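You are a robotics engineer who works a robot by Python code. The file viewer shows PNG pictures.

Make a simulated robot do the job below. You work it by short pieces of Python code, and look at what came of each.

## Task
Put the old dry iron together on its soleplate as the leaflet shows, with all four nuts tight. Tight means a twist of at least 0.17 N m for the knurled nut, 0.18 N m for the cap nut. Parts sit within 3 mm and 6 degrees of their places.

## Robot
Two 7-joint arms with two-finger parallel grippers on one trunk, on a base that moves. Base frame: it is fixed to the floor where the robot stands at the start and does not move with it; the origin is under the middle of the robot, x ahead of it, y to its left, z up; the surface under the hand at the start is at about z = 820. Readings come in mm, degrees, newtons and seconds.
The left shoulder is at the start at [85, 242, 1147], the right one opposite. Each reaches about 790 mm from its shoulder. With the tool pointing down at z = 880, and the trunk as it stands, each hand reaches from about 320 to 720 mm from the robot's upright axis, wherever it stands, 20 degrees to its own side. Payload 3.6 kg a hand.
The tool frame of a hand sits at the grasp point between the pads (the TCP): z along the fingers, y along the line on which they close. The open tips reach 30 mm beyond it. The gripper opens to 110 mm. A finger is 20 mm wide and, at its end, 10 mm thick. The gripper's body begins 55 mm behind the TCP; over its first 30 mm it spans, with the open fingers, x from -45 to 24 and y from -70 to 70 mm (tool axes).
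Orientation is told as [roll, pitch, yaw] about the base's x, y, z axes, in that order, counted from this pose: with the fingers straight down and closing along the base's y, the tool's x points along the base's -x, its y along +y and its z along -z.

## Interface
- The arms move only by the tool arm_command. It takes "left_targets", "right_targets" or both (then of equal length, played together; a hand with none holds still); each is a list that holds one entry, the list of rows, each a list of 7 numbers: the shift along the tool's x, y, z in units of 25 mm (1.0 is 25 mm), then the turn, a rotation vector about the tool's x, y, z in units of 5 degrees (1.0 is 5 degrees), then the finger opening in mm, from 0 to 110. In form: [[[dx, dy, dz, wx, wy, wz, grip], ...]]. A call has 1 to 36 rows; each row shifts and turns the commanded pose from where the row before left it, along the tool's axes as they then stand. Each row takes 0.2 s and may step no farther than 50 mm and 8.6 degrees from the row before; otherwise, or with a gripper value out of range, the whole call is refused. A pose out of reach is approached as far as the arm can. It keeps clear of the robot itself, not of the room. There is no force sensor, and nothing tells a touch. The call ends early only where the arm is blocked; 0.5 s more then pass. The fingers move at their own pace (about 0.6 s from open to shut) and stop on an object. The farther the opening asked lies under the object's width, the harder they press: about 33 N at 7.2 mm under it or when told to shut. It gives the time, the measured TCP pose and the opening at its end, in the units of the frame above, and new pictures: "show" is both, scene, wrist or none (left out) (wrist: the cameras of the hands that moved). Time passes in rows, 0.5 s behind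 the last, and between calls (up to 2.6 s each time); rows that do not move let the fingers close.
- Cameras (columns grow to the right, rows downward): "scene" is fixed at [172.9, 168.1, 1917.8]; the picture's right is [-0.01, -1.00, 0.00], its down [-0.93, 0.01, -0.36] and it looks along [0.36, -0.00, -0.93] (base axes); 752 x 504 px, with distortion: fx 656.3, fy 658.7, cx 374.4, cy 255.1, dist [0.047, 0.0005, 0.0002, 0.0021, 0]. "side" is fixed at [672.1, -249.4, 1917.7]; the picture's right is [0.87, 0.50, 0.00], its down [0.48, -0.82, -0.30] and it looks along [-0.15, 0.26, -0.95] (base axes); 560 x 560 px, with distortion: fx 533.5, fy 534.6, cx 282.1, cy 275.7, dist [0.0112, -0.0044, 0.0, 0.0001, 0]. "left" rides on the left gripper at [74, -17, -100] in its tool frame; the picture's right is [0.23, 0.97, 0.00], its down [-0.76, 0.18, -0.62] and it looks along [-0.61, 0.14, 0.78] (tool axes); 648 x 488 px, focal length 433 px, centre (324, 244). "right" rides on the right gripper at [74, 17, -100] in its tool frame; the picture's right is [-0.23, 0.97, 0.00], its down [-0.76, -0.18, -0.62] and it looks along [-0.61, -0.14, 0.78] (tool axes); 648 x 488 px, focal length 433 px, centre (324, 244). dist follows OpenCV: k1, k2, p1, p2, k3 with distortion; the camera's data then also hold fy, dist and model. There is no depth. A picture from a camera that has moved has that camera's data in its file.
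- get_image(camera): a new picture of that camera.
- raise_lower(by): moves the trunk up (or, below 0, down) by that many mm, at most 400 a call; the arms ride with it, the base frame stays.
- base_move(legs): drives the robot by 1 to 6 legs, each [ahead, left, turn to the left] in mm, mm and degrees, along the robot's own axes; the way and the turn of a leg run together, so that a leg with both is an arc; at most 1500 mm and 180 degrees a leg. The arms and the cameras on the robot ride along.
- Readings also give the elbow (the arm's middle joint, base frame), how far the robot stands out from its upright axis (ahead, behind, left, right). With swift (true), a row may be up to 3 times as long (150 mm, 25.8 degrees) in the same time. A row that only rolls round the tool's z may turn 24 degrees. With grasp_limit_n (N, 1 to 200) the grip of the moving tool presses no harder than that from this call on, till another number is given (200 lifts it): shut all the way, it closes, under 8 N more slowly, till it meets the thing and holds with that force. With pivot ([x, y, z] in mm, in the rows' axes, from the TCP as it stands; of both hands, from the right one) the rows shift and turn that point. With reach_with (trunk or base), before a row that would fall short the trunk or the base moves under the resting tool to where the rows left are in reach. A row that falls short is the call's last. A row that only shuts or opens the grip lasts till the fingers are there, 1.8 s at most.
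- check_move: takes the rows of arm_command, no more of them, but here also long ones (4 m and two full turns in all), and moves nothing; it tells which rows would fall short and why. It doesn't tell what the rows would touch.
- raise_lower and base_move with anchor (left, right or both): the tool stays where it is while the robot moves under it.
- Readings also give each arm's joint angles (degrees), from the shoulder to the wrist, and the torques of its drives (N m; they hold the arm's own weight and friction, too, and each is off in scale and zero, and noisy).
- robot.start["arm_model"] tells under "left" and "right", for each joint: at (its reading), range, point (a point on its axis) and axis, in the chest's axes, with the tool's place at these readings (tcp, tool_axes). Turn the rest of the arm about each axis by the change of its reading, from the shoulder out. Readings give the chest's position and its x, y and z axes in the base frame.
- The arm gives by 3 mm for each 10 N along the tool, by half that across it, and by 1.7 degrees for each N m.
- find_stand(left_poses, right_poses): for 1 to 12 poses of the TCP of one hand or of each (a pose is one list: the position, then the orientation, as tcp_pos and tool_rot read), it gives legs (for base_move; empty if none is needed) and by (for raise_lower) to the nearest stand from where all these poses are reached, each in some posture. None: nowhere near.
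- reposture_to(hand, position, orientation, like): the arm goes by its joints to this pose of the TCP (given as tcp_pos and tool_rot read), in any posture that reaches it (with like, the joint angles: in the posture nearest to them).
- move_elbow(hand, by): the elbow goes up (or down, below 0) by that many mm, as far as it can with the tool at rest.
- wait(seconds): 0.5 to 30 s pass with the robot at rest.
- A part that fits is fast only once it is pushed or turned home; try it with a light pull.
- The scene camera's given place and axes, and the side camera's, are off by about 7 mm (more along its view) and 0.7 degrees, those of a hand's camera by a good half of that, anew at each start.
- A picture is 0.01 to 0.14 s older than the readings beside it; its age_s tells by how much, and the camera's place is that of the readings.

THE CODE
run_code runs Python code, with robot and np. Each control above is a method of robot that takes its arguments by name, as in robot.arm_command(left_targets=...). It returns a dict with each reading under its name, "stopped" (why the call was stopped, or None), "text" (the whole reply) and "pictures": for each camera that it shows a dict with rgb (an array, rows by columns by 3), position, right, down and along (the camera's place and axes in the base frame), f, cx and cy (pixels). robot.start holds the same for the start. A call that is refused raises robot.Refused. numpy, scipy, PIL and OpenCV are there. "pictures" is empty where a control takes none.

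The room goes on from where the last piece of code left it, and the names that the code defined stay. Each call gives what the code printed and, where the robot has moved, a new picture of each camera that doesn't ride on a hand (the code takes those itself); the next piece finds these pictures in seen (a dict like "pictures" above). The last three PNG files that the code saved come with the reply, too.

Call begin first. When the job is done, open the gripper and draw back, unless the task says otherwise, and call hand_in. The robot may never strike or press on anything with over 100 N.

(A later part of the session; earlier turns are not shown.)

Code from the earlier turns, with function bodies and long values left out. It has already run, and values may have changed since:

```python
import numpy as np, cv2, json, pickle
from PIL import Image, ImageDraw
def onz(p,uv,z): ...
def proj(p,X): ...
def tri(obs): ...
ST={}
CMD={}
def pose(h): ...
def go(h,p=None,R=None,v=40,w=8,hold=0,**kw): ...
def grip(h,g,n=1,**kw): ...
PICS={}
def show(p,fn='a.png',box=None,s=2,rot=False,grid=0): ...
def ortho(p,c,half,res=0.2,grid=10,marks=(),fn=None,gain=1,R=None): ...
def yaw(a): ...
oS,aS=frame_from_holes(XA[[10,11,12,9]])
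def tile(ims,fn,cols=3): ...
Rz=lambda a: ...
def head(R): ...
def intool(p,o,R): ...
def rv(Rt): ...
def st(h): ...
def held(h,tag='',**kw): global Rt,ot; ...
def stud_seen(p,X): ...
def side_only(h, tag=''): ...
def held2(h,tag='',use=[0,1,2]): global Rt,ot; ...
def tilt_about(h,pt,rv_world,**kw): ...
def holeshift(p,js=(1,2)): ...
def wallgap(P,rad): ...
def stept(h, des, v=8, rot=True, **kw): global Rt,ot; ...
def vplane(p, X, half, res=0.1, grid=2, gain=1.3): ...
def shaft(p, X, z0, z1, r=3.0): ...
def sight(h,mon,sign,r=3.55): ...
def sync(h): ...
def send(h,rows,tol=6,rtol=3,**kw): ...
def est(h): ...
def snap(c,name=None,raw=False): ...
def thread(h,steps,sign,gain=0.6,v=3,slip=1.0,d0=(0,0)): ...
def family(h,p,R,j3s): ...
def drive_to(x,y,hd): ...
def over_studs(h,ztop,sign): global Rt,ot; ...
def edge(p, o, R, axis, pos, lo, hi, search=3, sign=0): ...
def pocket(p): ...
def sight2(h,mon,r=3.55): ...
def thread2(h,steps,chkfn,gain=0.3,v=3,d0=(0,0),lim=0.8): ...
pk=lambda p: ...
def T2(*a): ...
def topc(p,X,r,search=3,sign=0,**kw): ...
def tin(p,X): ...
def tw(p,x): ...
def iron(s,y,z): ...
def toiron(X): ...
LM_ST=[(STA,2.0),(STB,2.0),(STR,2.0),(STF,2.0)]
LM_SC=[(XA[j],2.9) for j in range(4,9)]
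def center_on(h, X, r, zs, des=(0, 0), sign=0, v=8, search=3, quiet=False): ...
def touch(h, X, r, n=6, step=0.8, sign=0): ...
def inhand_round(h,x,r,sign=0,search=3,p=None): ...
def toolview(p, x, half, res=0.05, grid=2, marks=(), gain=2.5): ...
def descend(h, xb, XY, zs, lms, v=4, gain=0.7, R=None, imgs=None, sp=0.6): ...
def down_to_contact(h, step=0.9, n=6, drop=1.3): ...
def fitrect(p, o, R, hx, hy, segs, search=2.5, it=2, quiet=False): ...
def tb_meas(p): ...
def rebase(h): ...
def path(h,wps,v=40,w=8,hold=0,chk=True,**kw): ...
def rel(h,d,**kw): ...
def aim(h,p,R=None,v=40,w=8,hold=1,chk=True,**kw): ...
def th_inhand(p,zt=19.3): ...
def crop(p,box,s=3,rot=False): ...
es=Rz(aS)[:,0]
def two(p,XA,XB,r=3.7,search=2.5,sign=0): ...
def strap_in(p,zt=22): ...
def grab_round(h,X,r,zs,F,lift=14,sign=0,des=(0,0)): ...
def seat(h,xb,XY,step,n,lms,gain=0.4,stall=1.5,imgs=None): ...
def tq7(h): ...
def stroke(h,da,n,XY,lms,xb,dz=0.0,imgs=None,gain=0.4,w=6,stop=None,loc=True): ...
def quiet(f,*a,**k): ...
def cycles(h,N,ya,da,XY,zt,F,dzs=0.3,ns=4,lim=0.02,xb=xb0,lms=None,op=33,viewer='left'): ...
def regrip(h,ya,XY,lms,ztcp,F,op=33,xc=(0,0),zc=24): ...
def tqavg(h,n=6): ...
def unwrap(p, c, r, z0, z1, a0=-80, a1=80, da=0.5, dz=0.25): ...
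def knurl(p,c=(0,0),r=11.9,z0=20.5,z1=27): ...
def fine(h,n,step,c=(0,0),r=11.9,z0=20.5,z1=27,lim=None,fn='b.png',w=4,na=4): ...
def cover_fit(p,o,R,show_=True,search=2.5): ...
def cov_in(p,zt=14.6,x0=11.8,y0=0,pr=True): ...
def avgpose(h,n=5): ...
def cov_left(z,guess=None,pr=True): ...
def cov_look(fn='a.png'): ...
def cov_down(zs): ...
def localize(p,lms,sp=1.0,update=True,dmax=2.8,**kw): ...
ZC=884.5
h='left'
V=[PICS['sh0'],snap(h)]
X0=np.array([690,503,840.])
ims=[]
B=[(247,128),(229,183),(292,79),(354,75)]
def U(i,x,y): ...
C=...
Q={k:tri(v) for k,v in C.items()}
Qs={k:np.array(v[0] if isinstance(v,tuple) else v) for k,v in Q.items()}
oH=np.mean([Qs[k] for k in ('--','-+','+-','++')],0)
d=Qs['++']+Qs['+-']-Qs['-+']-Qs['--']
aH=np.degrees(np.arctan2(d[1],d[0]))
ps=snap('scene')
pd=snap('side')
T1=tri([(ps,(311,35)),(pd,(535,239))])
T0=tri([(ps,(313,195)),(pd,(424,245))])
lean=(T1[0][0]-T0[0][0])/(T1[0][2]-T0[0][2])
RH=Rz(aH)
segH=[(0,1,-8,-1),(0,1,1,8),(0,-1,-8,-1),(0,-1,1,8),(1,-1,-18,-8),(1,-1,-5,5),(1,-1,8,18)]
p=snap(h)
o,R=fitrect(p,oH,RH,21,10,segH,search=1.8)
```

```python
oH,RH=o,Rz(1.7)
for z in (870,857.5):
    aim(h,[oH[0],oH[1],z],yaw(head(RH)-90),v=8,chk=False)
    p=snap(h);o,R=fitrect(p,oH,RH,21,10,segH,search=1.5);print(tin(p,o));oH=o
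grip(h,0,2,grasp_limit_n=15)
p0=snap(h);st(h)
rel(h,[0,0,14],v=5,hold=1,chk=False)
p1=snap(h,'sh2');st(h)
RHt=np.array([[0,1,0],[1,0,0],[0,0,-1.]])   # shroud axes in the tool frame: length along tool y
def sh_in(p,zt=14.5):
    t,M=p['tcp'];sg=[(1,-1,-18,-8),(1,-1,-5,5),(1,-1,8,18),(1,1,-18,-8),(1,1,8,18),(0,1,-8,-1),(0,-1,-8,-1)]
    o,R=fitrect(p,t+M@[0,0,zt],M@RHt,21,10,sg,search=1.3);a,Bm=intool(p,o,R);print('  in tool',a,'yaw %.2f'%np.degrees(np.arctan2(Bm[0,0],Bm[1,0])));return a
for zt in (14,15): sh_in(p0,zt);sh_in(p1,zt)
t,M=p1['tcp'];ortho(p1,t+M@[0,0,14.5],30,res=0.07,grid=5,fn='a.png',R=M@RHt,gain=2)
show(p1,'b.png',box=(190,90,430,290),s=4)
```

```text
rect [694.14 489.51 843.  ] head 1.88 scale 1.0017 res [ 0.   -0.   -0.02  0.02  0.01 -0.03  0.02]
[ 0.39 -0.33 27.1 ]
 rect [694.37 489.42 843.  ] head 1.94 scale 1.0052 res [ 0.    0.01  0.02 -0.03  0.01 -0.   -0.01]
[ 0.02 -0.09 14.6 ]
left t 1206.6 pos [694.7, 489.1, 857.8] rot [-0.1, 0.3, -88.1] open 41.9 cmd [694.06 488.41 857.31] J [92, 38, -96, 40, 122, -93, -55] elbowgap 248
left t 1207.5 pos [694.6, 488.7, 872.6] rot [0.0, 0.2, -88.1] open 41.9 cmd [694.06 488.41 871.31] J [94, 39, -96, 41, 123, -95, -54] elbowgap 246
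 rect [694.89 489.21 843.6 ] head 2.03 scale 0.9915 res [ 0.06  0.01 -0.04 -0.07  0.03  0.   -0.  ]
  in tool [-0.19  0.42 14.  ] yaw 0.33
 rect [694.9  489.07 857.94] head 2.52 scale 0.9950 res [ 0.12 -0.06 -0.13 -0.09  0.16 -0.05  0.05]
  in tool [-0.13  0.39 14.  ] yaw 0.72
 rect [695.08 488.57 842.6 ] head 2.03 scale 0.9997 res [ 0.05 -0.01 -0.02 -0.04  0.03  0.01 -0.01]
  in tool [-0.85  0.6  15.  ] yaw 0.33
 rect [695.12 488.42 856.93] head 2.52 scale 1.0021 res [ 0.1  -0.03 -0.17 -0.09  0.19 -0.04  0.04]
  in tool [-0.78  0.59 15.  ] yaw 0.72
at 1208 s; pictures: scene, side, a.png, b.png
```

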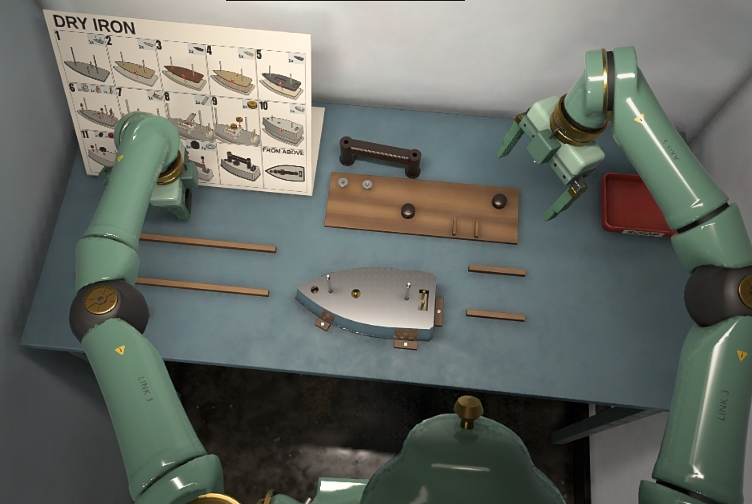

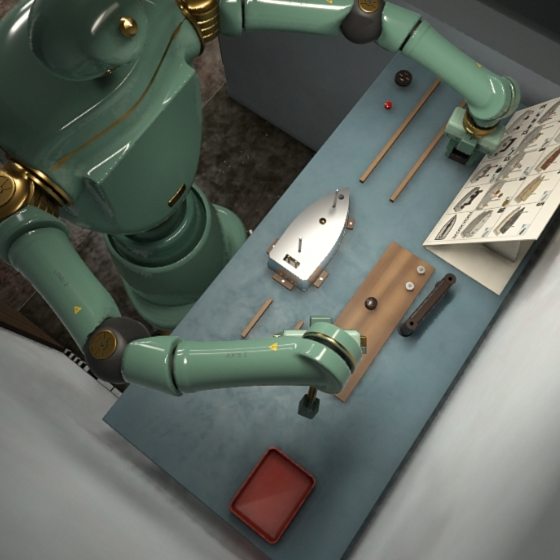

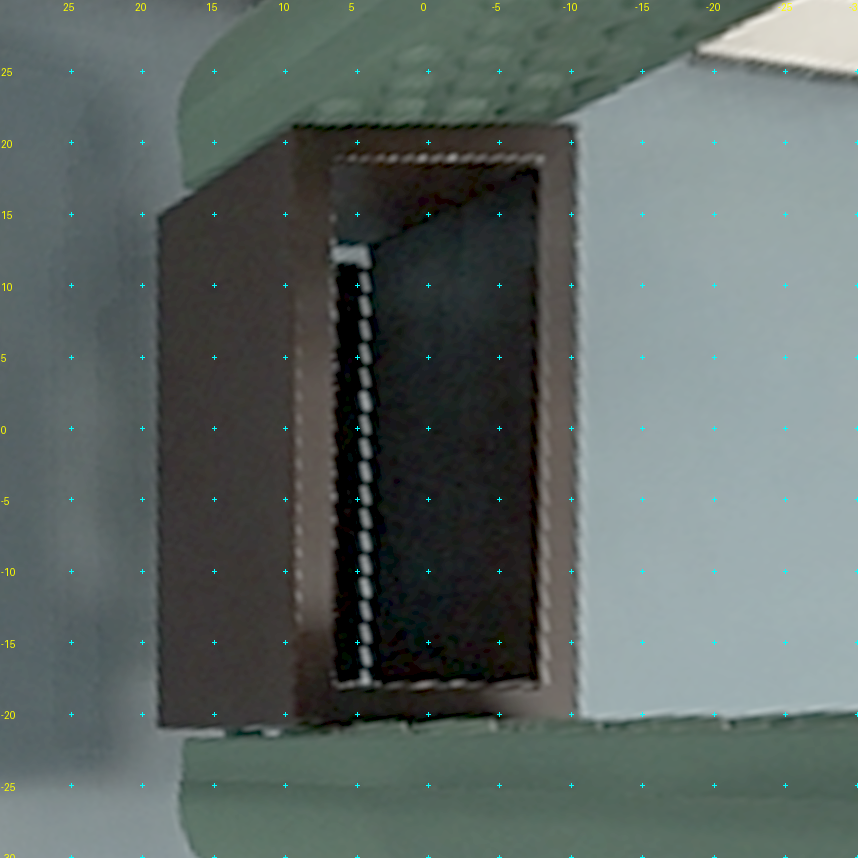

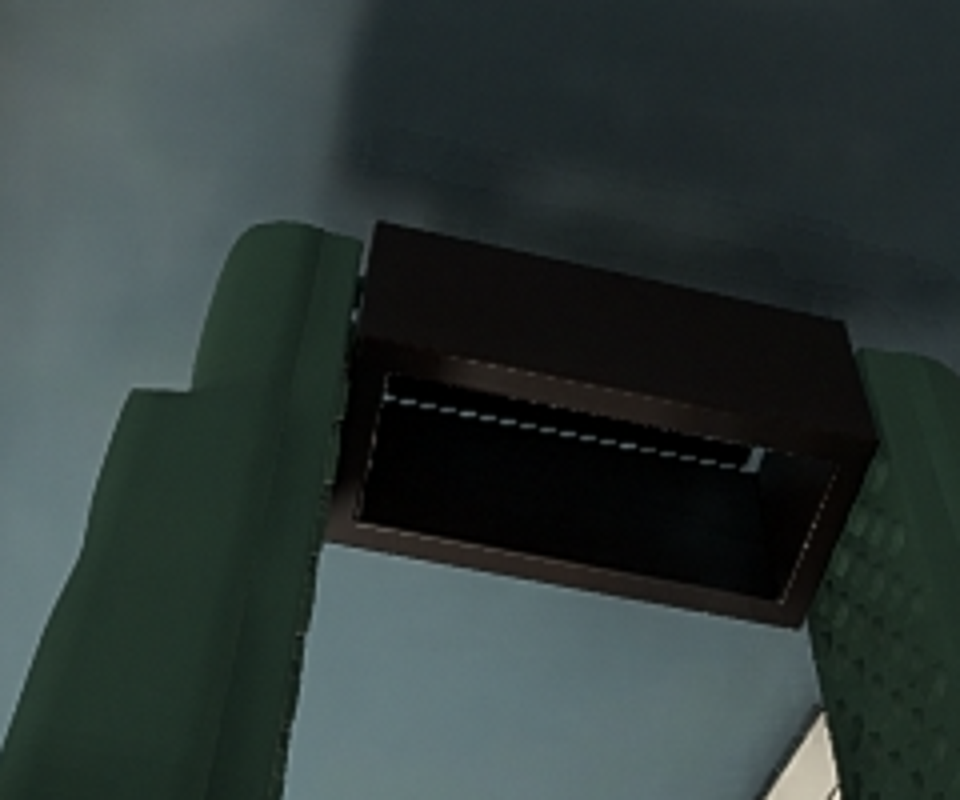

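```python
xH=np.array([-0.45,0.45,14.5]);xbH=xH+[0,0,23]
aim(h,[660,480,930],yaw(-90),v=25)
aim(h,[600,420,1030],yaw(-92),v=35)
aim(h,iron(-69.5,0,1030),yaw(aS-180),v=35)
aim(h,iron(-69.5,0,975),yaw(aS-180),v=15)
p,n=localize(snap(h),[LM_ST[2]],fn='b.png');sh_in(p)
segSl=[(0,1,-16,-12),(0,1,12,16),(0,-1,-5,5),(0,-1,13,17),(0,-1,-17,-13),(1,1,-6,6),(1,-1,-6,6)]
o,R=fitrect(p,iron(-70,0,ZC),Rz(aS),7.8,17.7,segSl,search=1.8);print(toiron(o))
ortho(p,iron(-65,0,ZC),30,res=0.07,grid=5,fn='a.png',R=Rz(aS),gain=1.3)
show(snap('right'),'c.png',box=(330,100,500,330),s=5,rot=True);st(h)
```

```text
localize n 1 d [0.3  0.02 0.04] [ 0. -0. -0.] px 0.01
 rect [496.65  69.12 960.89] head -6.10 scale 0.9981 res [-0.04 -0.01 -0.02  0.05  0.02 -0.03  0.03]
  in tool [-0.5   0.55 14.5 ] yaw 0.06
 rect [495.57  69.74 884.5 ] head 82.49 scale 0.9948 res [-0.4   0.22  0.01 -0.21  0.37  0.07 -0.07]
[-70.27   0.32 884.5 ]
left t 1214.2 pos [495.7, 68.9, 975.7] rot [0.2, -0.2, -96.1] open 41.9 cmd [496.4   70.81 974.91] J [115, 13, -103, 98, 131, -94, 18] elbowgap 376
at 1214 s; pictures: scene, side, b.png, a.png, c.png
```

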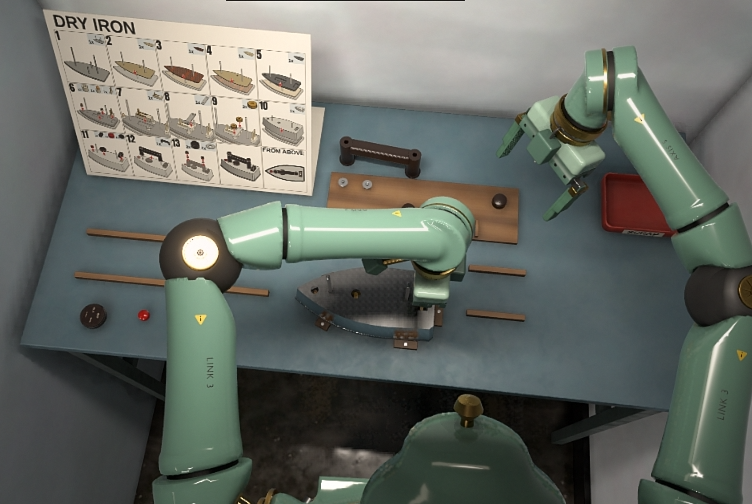

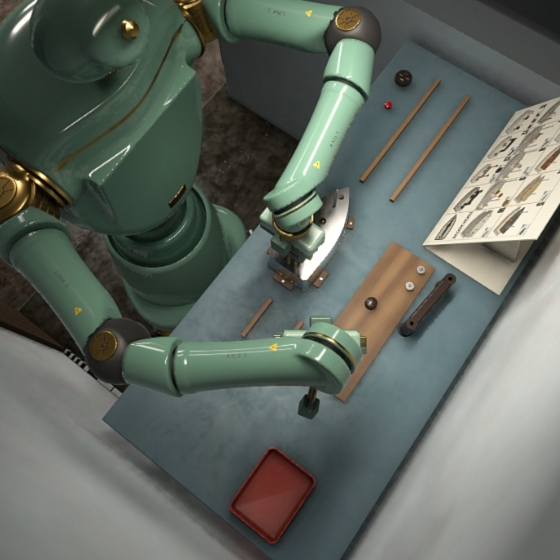

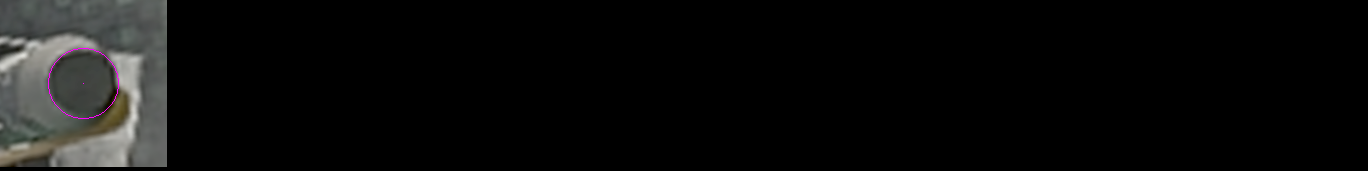

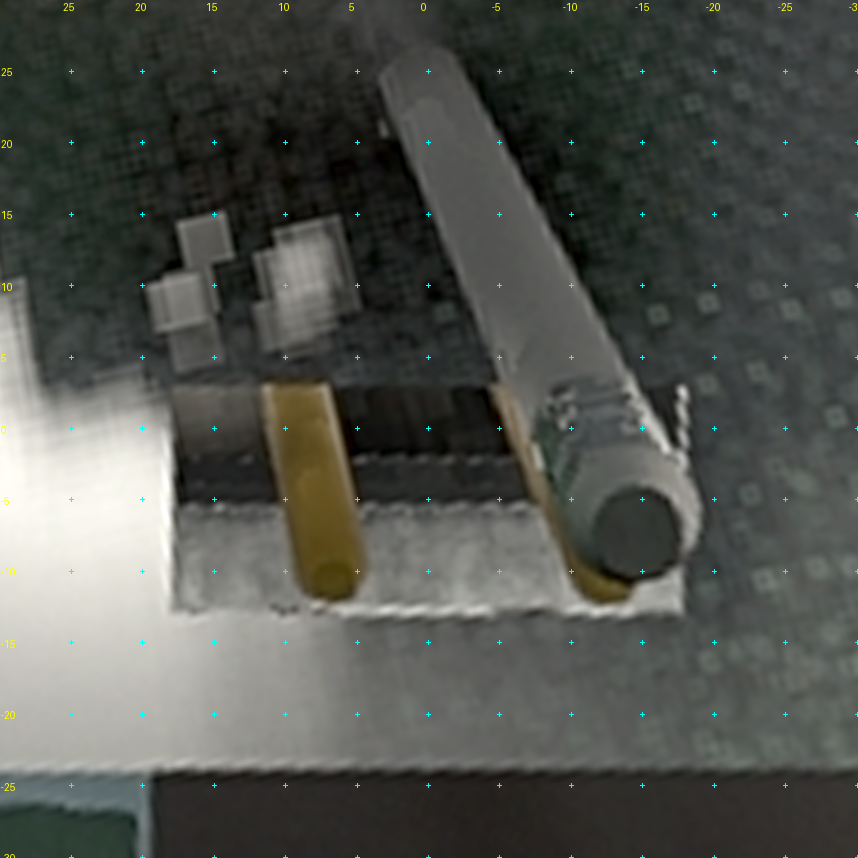

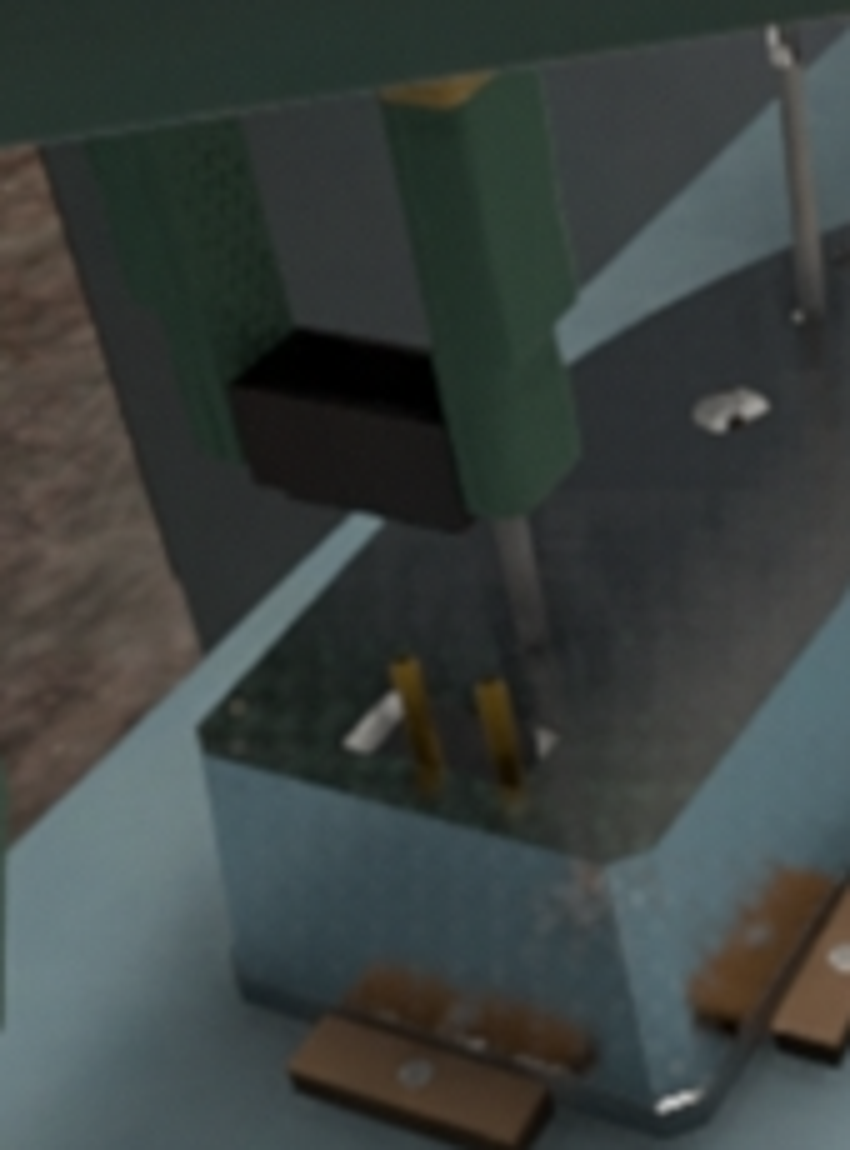

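```python
xbH=np.array([-0.5,0.4,37.5]);LR=[LM_ST[2]]
p=descend(h,xbH,iron(-70,0,0),[915,902,895,889,886],LR,v=8,gain=0.6)
sh_in(p)
show(p,'a.png',box=(190,60,430,290),s=4)
show(snap('right'),'c.png',box=(370,130,470,230),s=9,rot=True);st(h)
```

```text
z 915.3 (asked 915.0) n1 xy off [ 0.04 -0.69] tq [12.64, 0.02, 9.92, -2.1]
 localize: nothing seen
 localize: nothing seen
 z 902.4 (asked 902.0) n0 xy off [ 0.49 -0.24] tq [12.59, 0.52, 10.04, -1.17]
 z 895.0 (asked 895.0) n1 xy off [ 0.11 -0.57] tq [12.15, 0.17, 9.78, -1.04]
 z 888.3 (asked 889.0) n1 xy off [-0.31  0.44] tq [12.2, -0.13, 9.8, -1.52]
 z 886.4 (asked 886.0) n1 xy off [-0.57  0.27] tq [12.12, 0.0, 9.81, -1.4]
 rect [495.31  70.35 909.42] head -6.10 scale 0.9962 res [-0.08 -0.03 -0.08  0.1   0.1  -0.1   0.1 ]
  in tool [-0.49  0.43 14.5 ] yaw -0.00
left t 1217.8 pos [495.1, 71.1, 925.3] rot [0.2, -0.2, -96.1] open 41.9 cmd [495.84  71.98 923.06] J [109, 12, -105, 98, 123, -90, 18] elbowgap 378
at 1218 s; pictures: scene, side, a.png, c.png
```

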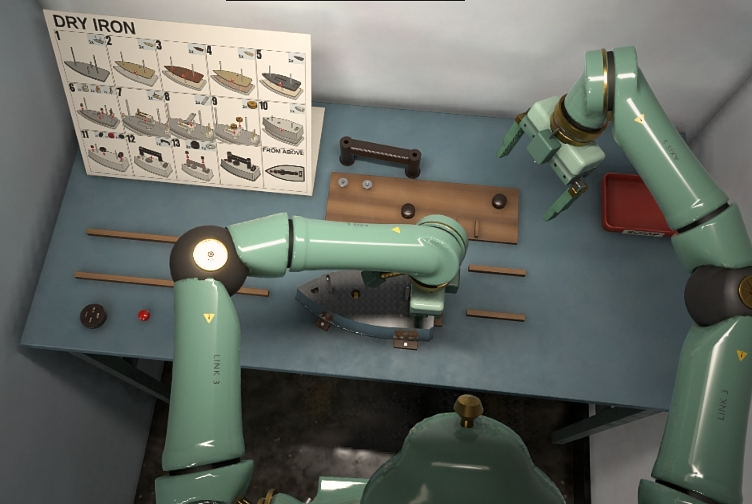

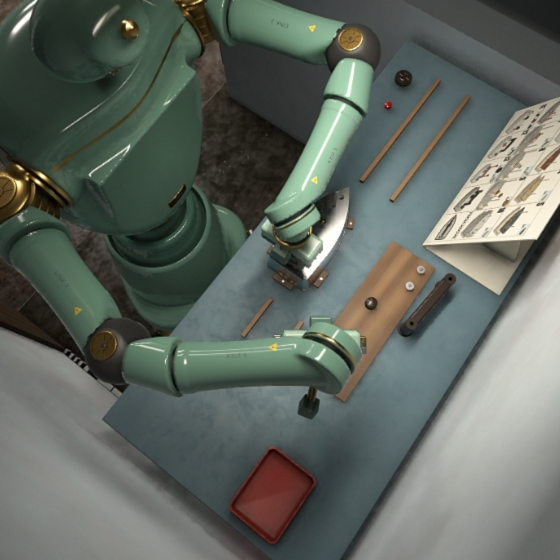

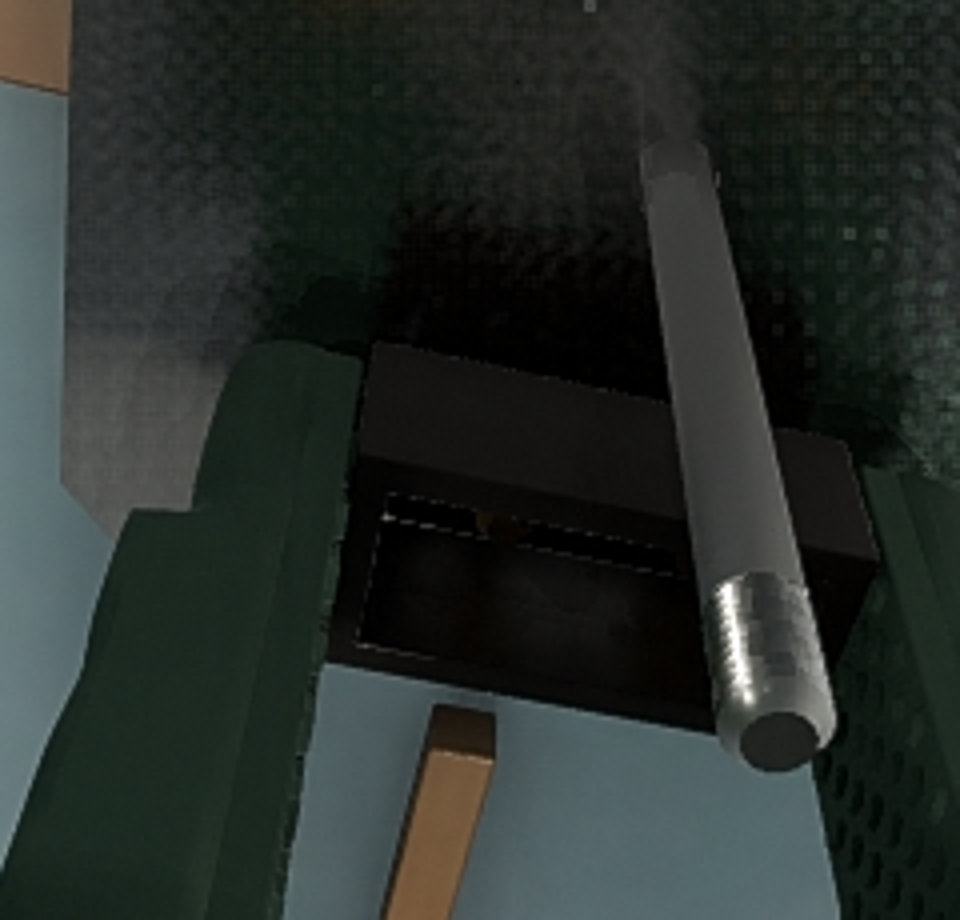

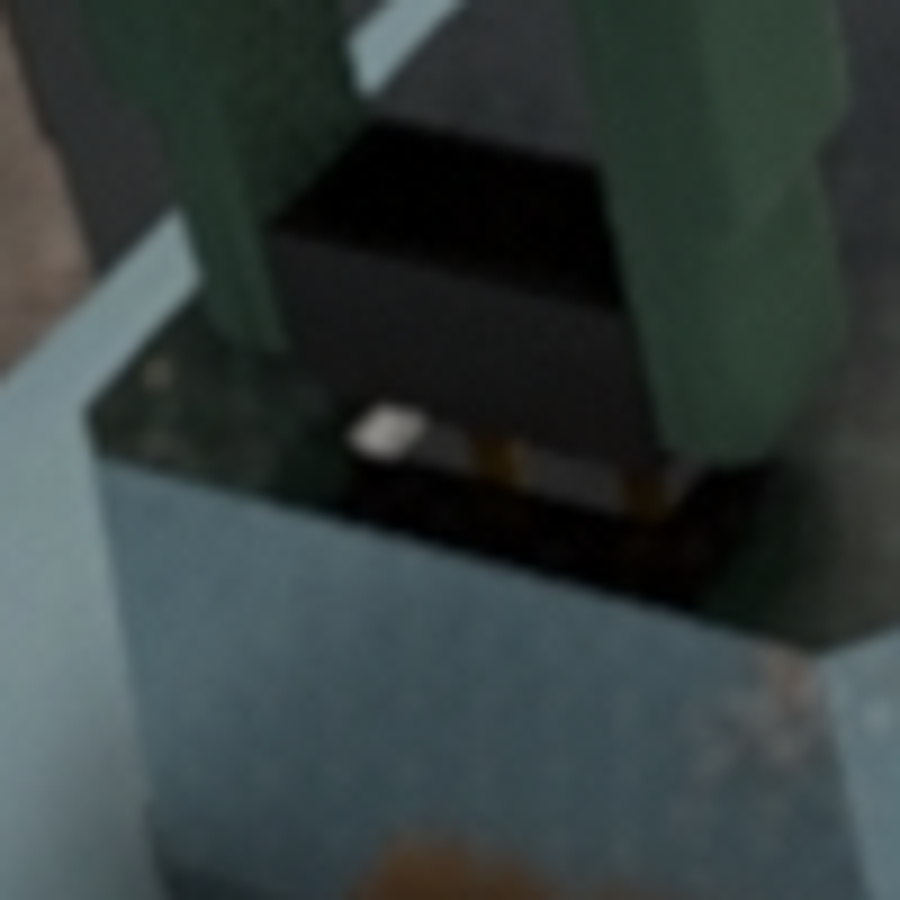

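```python
ims=[]
def seat2(h,xb,XY,step,n,lms,gain=0.4,stall=1.3,box=None,viewer='right',sp=0.8):
    p,_=localize(snap(h),lms,sp=0.6,quiet=True,search=2);z0=tw(p,xb)[2];c0=CMD[h][0][2];cur=tw(p,xb);out=[]
    for k in range(n):
        go(h,CMD[h][0]+np.r_[np.clip(gain*(np.array(XY[:2])-cur[:2]),-0.4,0.4),-step],v=3,hold=1,chk=False)
        p,m=localize(snap(h),lms,sp=sp,quiet=True,search=2.5);cur=tw(p,xb)
        lag=(cur[2]-z0)-(CMD[h][0][2]-c0)
        print(' z %.1f lag %.1f n%d'%(cur[2],lag,m),'sy',toiron(cur)[:2]-toiron(np.r_[XY[:2],0])[:2],'read %.1f'%pose(h)[0][2],'tq',ST[h+'_joint torques'][:4])
        out.append((p,snap(viewer)))
        if lag>stall: break
    return out
out=seat2(h,xbH,iron(-70,0,0),1.0,7,LR)
sh_in(out[-1][0])
tile([crop(o[1],(385,150,455,220),6,True) for o in out],'a.png',4)
```

```text
z 885.8 lag 0.4 n1 sy [ 0.36 -0.23] read 924.0 tq [12.29, -0.05, 9.88, -1.01]
 z 885.1 lag 0.7 n1 sy [-0.63  0.65] read 922.6 tq [12.16, -0.06, 9.69, -1.43]
 z 884.0 lag 0.6 n1 sy [-0.05 -0.15] read 921.3 tq [11.51, -0.24, 9.22, -0.69]
 z 883.5 lag 1.0 n1 sy [-0.46  0.08] read 921.2 tq [11.03, -0.36, 8.41, -0.61]
 z 883.1 lag 1.7 n1 sy [-0.5  -0.12] read 921.2 tq [10.96, 0.6, 8.19, -1.54]
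 rect [496.54  69.54 906.13] head -6.21 scale 1.0123 res [ 0.06  0.07  0.08 -0.09 -0.12  0.12 -0.12]
  in tool [-0.46  1.03 14.5 ] yaw -0.11
at 1221 s; pictures: scene, side, a.png
```

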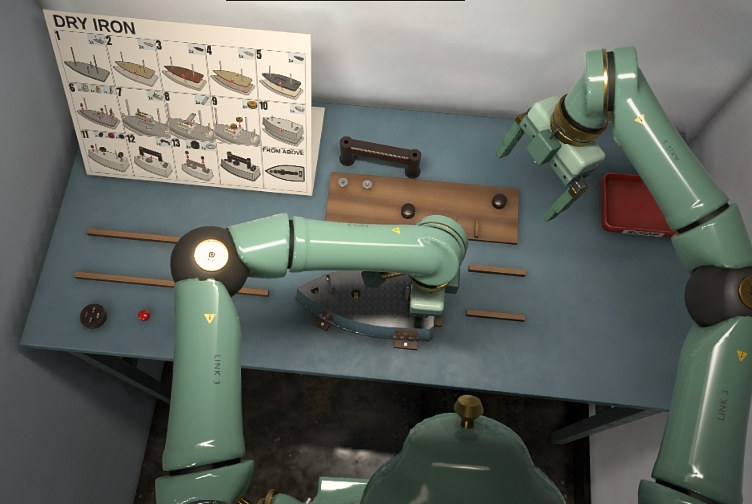

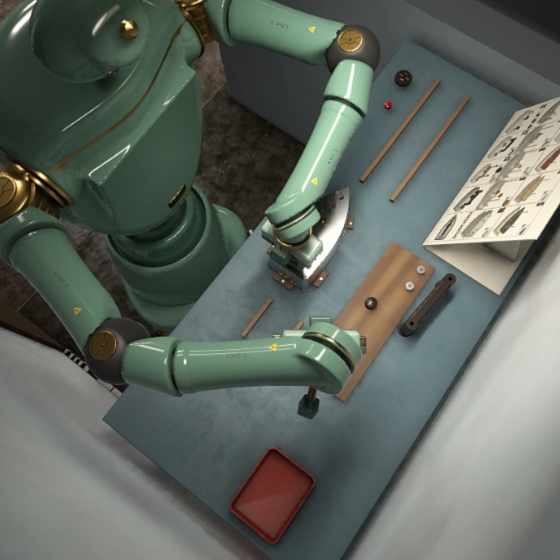

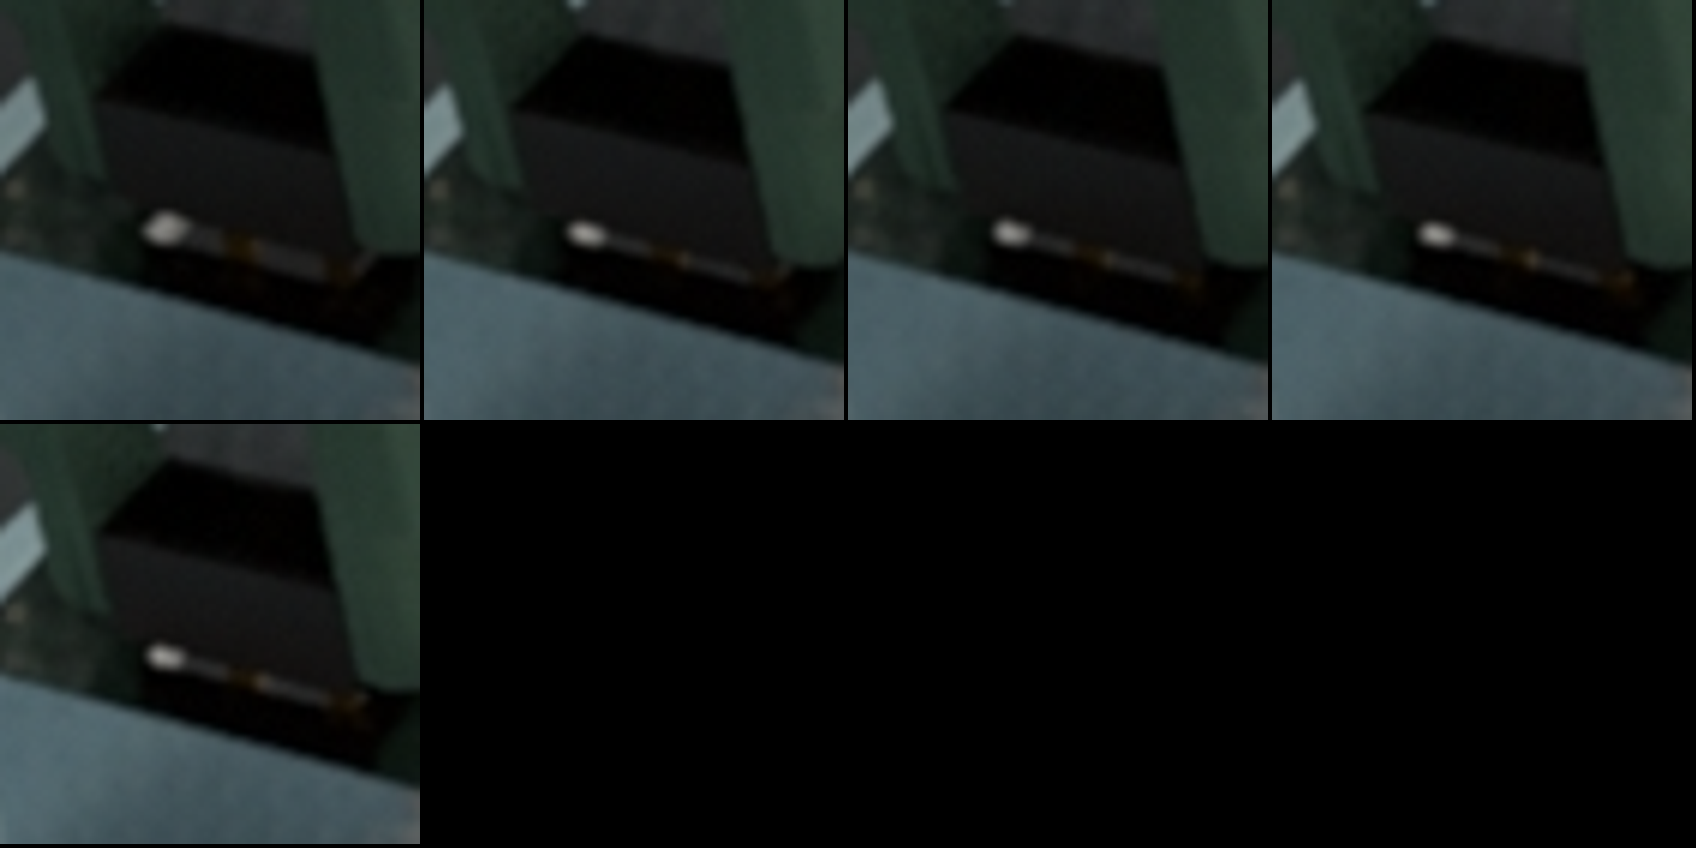

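```python
go(h,CMD[h][0]+[0,0,3.0],v=3,hold=1,chk=False)
go(h,CMD[h][0]-0.9*es,v=3,hold=1,chk=False)
ims=[crop(snap('right'),(385,150,455,220),6,True)]
for k in range(5):
    go(h,CMD[h][0]+[0,0,-1.1],v=3,hold=1,chk=False)
    p,m=localize(snap(h),LR,sp=0.8,quiet=True,search=2.5);cur=tw(p,xbH)
    print(' cmd %.1f read %.1f'%(CMD[h][0][2],pose(h)[0][2]),toiron(cur),m,'tq',ST[h+'_joint torques'][:4])
    ims.append(crop(snap('right'),(385,150,455,220),6,True))
    if ST[h+'_joint torques'][2]<8.5: break
sh_in(p);tile(ims,'a.png',4)
```

```text
cmd 920.0 read 921.3 [-70.09  -0.62 883.8 ] 1 tq [11.56, -0.28, 9.27, -0.66]
 cmd 918.9 read 921.2 [-70.49  -0.41 883.27] 1 tq [11.07, -0.49, 8.34, -0.65]
 rect [496.13  69.55 906.27] head -6.10 scale 0.9923 res [-0.11 -0.07 -0.08  0.15  0.12 -0.14  0.14]
  in tool [-0.49  0.35 14.5 ] yaw -0.00
at 1223 s; pictures: scene, side, a.png
```

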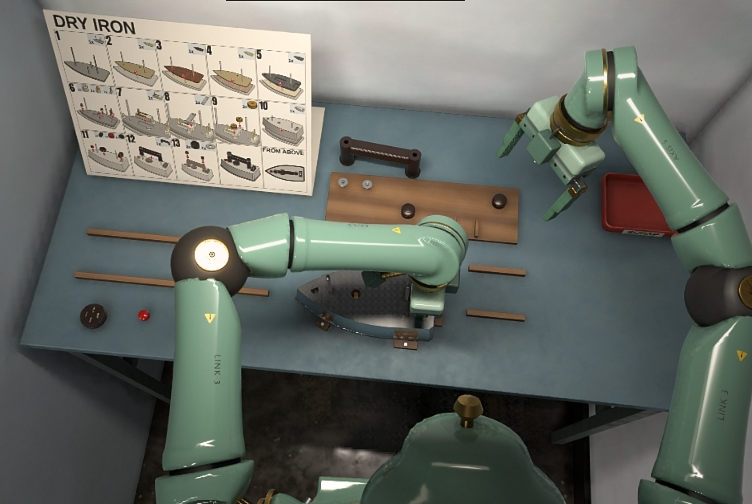

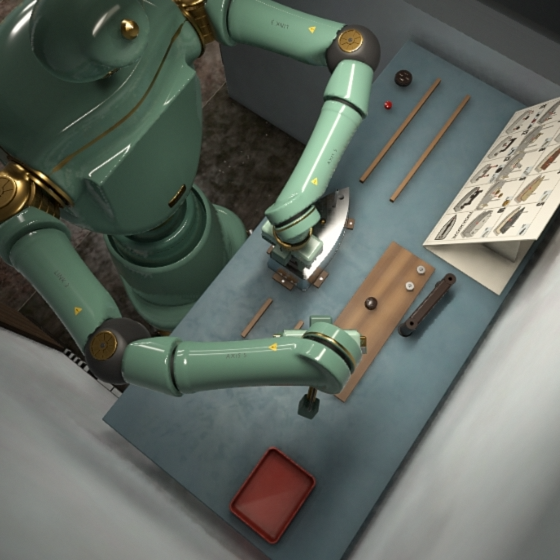

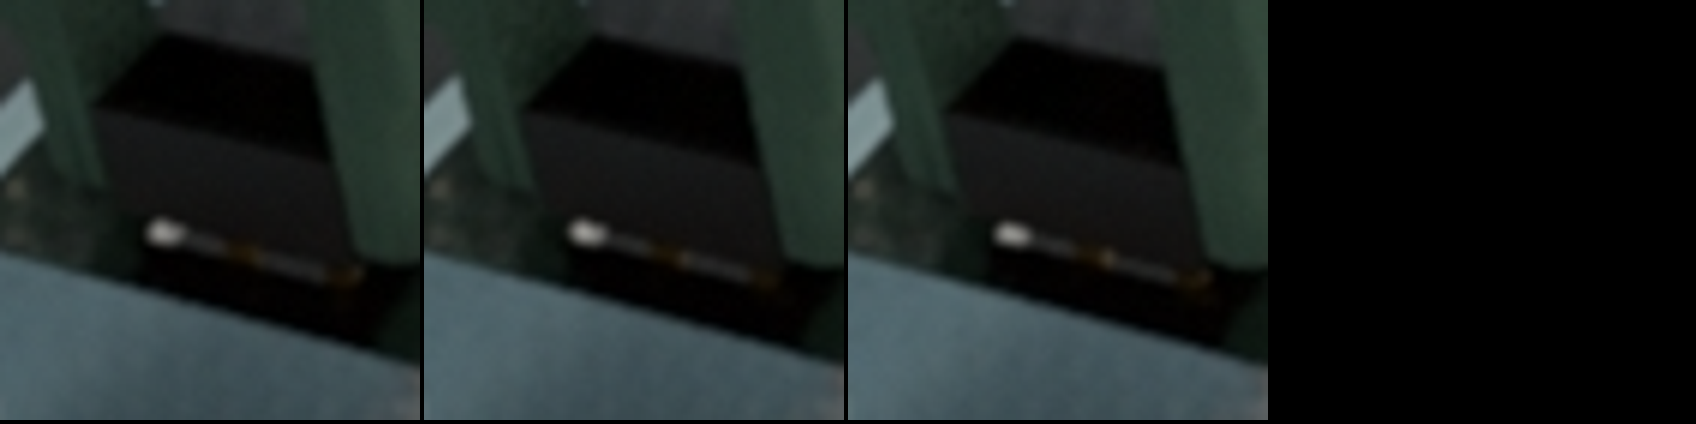

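```python
go(h,CMD[h][0]+[0,0,5.0],v=3,hold=1,chk=False)
pr,n=localize(snap('right'),LM_SC[2:]+LM_ST[2:],fn='c.png')
pl,m=localize(snap(h),LR,sp=0.8)
print(toiron(tw(pl,xbH)),pr['position'],toiron(pr['position']))
from PIL import ImageDraw
def overlay(p,polys,box,s=10,gam=0.5,rot=False):
    im=Image.fromarray((255*(p['rgb']/255.)**gam).astype(np.uint8)).crop(box).resize(((box[2]-box[0])*s,(box[3]-box[1])*s),Image.BICUBIC);d=ImageDraw.Draw(im)
    for P,c in polys:
        u=(np.array(proj(p,np.array(P)))+0.5-box[:2])*s
        for a in u: d.ellipse([a[0]-3,a[1]-3,a[0]+3,a[1]+3],outline=c,width=2)
    return im.rotate(180) if rot else im
sq=lambda hx,hy:[(hx,hy),(hx,-hy),(-hx,-hy),(-hx,hy)]
slot=[iron(-70+a,b,ZC) for a,b in sq(8,18)]
def shp(pl): return [([tw(pl,[-0.5+a,0.4+b,14.5]) for a,b in sq(10,21)],'yellow'),([tw(pl,[-0.5+a,0.4+b,34.5]) for a,b in sq(10,21)],'cyan'),([tw(pl,[-0.5+a,0.4+b,37.5]) for a,b in sq(7.4,17.4)],'lime')]
overlay(pr,[(slot,'red')]+shp(pl),(380,145,460,225),s=14,rot=True).save('a.png')
overlay(pl,[(slot,'red')]+shp(pl),(250,120,430,270),s=7).save('b.png')
```

```text
localize n 1 d [-0.83  0.23  0.61] [0.01 0.03 0.01] px 0.07
 localize n 1 d [-0.25  0.4  -0.37] [-0. -0.  0.] px 0.02
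[-69.96   0.03 887.36] [ 672.8  -182.95 1141.71] [-302.3  -203.21 1141.71]
at 1224 s; pictures: scene, side, c.png, a.png, b.png
```

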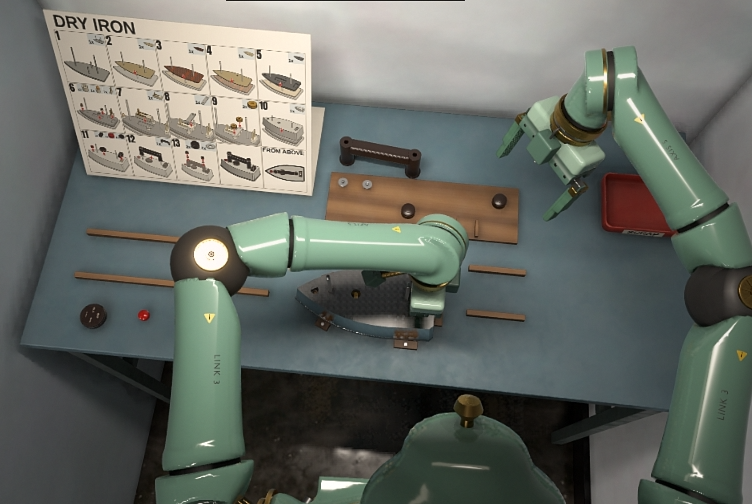

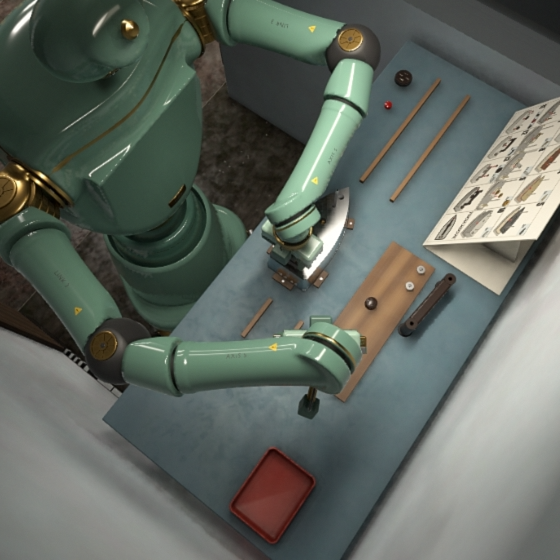

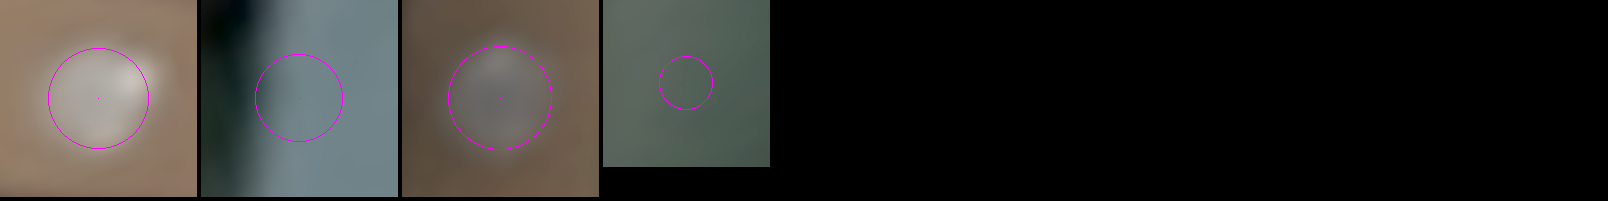

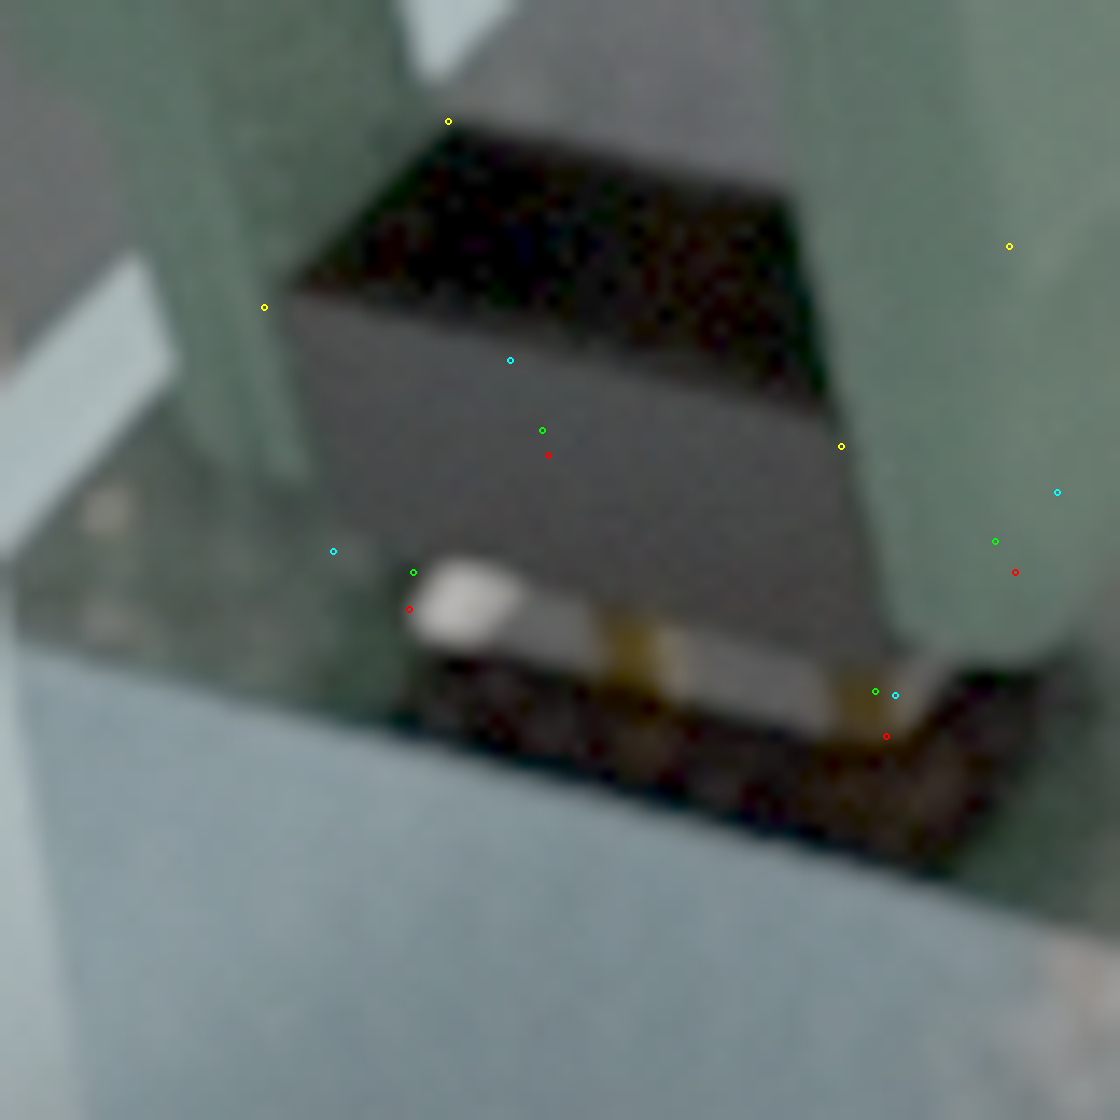

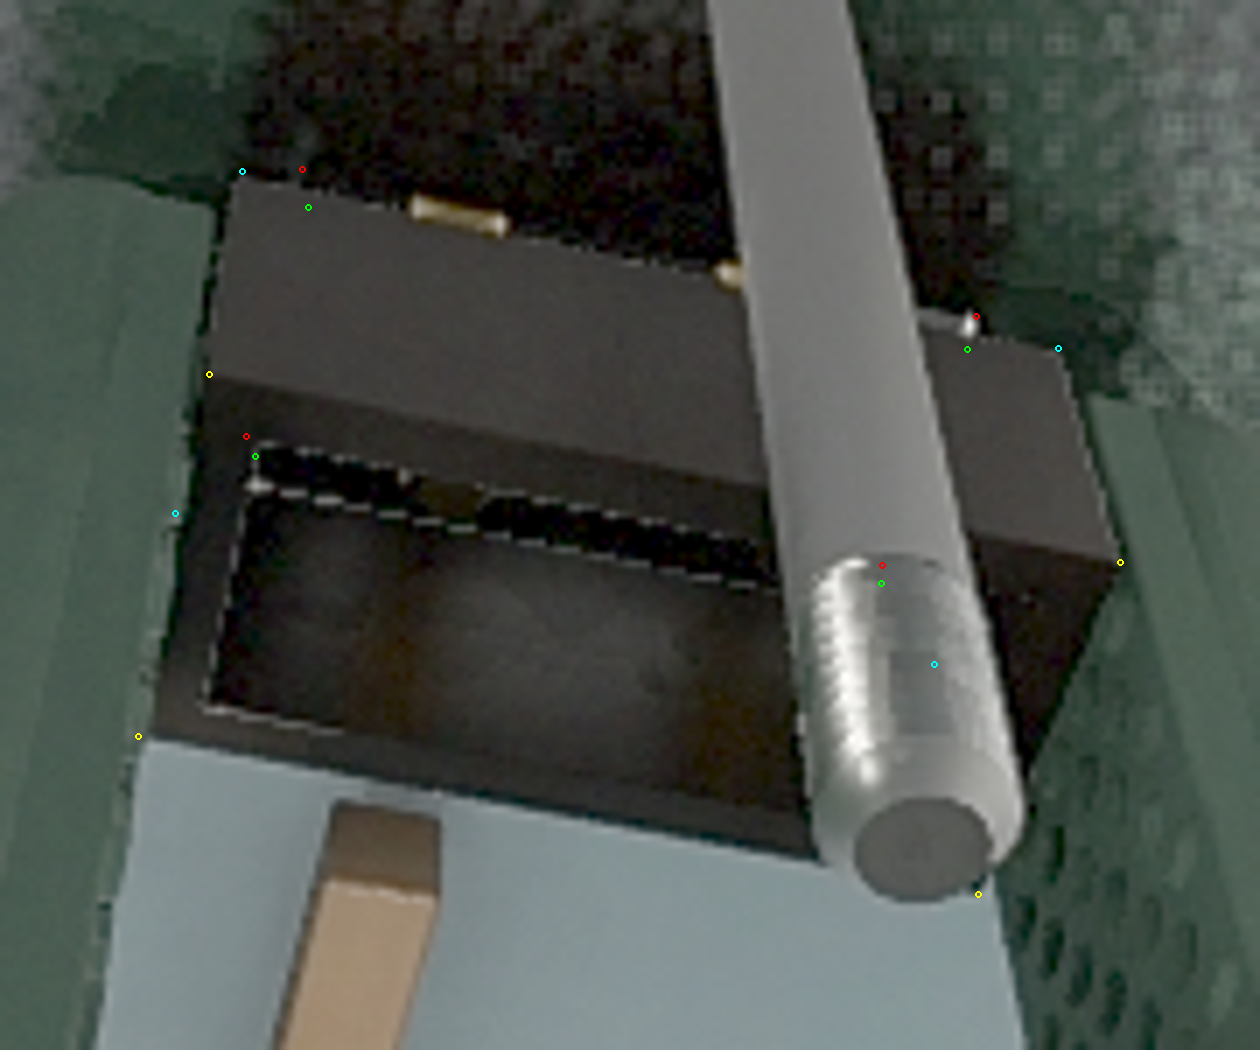

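```python
go(h,CMD[h][0]-0.8*es,v=3,hold=0,chk=False)
go(h,CMD[h][0]+[0,0,-3.9],v=3,hold=1,chk=False)
def g_(p,box=(385,150,455,220)): return Image.fromarray((255*(p['rgb']/255.)**0.6).astype(np.uint8)).crop(box).resize((420,420),Image.BICUBIC).rotate(180)
ims=[]
for k in range(5):
    p,m=localize(snap(h),LR,sp=0.8,quiet=True,search=2.5);cur=tw(p,xbH)
    print(' cmd',CMD[h][0],'read',pose(h)[0],toiron(cur),m,'tq',ST[h+'_joint torques'][:4])
    ims.append(g_(snap('right')))
    if k==2: break
    go(h,CMD[h][0]-0.5*es+[0,0,-0.3],v=2,hold=1,chk=False)
tile(ims,'a.png',4)
```

```text
cmd [496.06  70.47 919.96] read [494.7  70.5 921.8] [-71.31  -0.11 884.25] 1 tq [12.03, -0.04, 9.91, -1.45]
 cmd [496.01  69.97 919.66] read [494.6  70.4 921.8] [-71.44  -0.06 884.16] 1 tq [12.34, 0.34, 9.89, -1.38]
 cmd [495.95  69.48 919.36] read [497.2  67.8 920.3] [-71.63  -0.86 883.3 ] 1 tq [12.29, -0.12, 9.81, -1.26]
at 1226 s; pictures: scene, side, a.png
```

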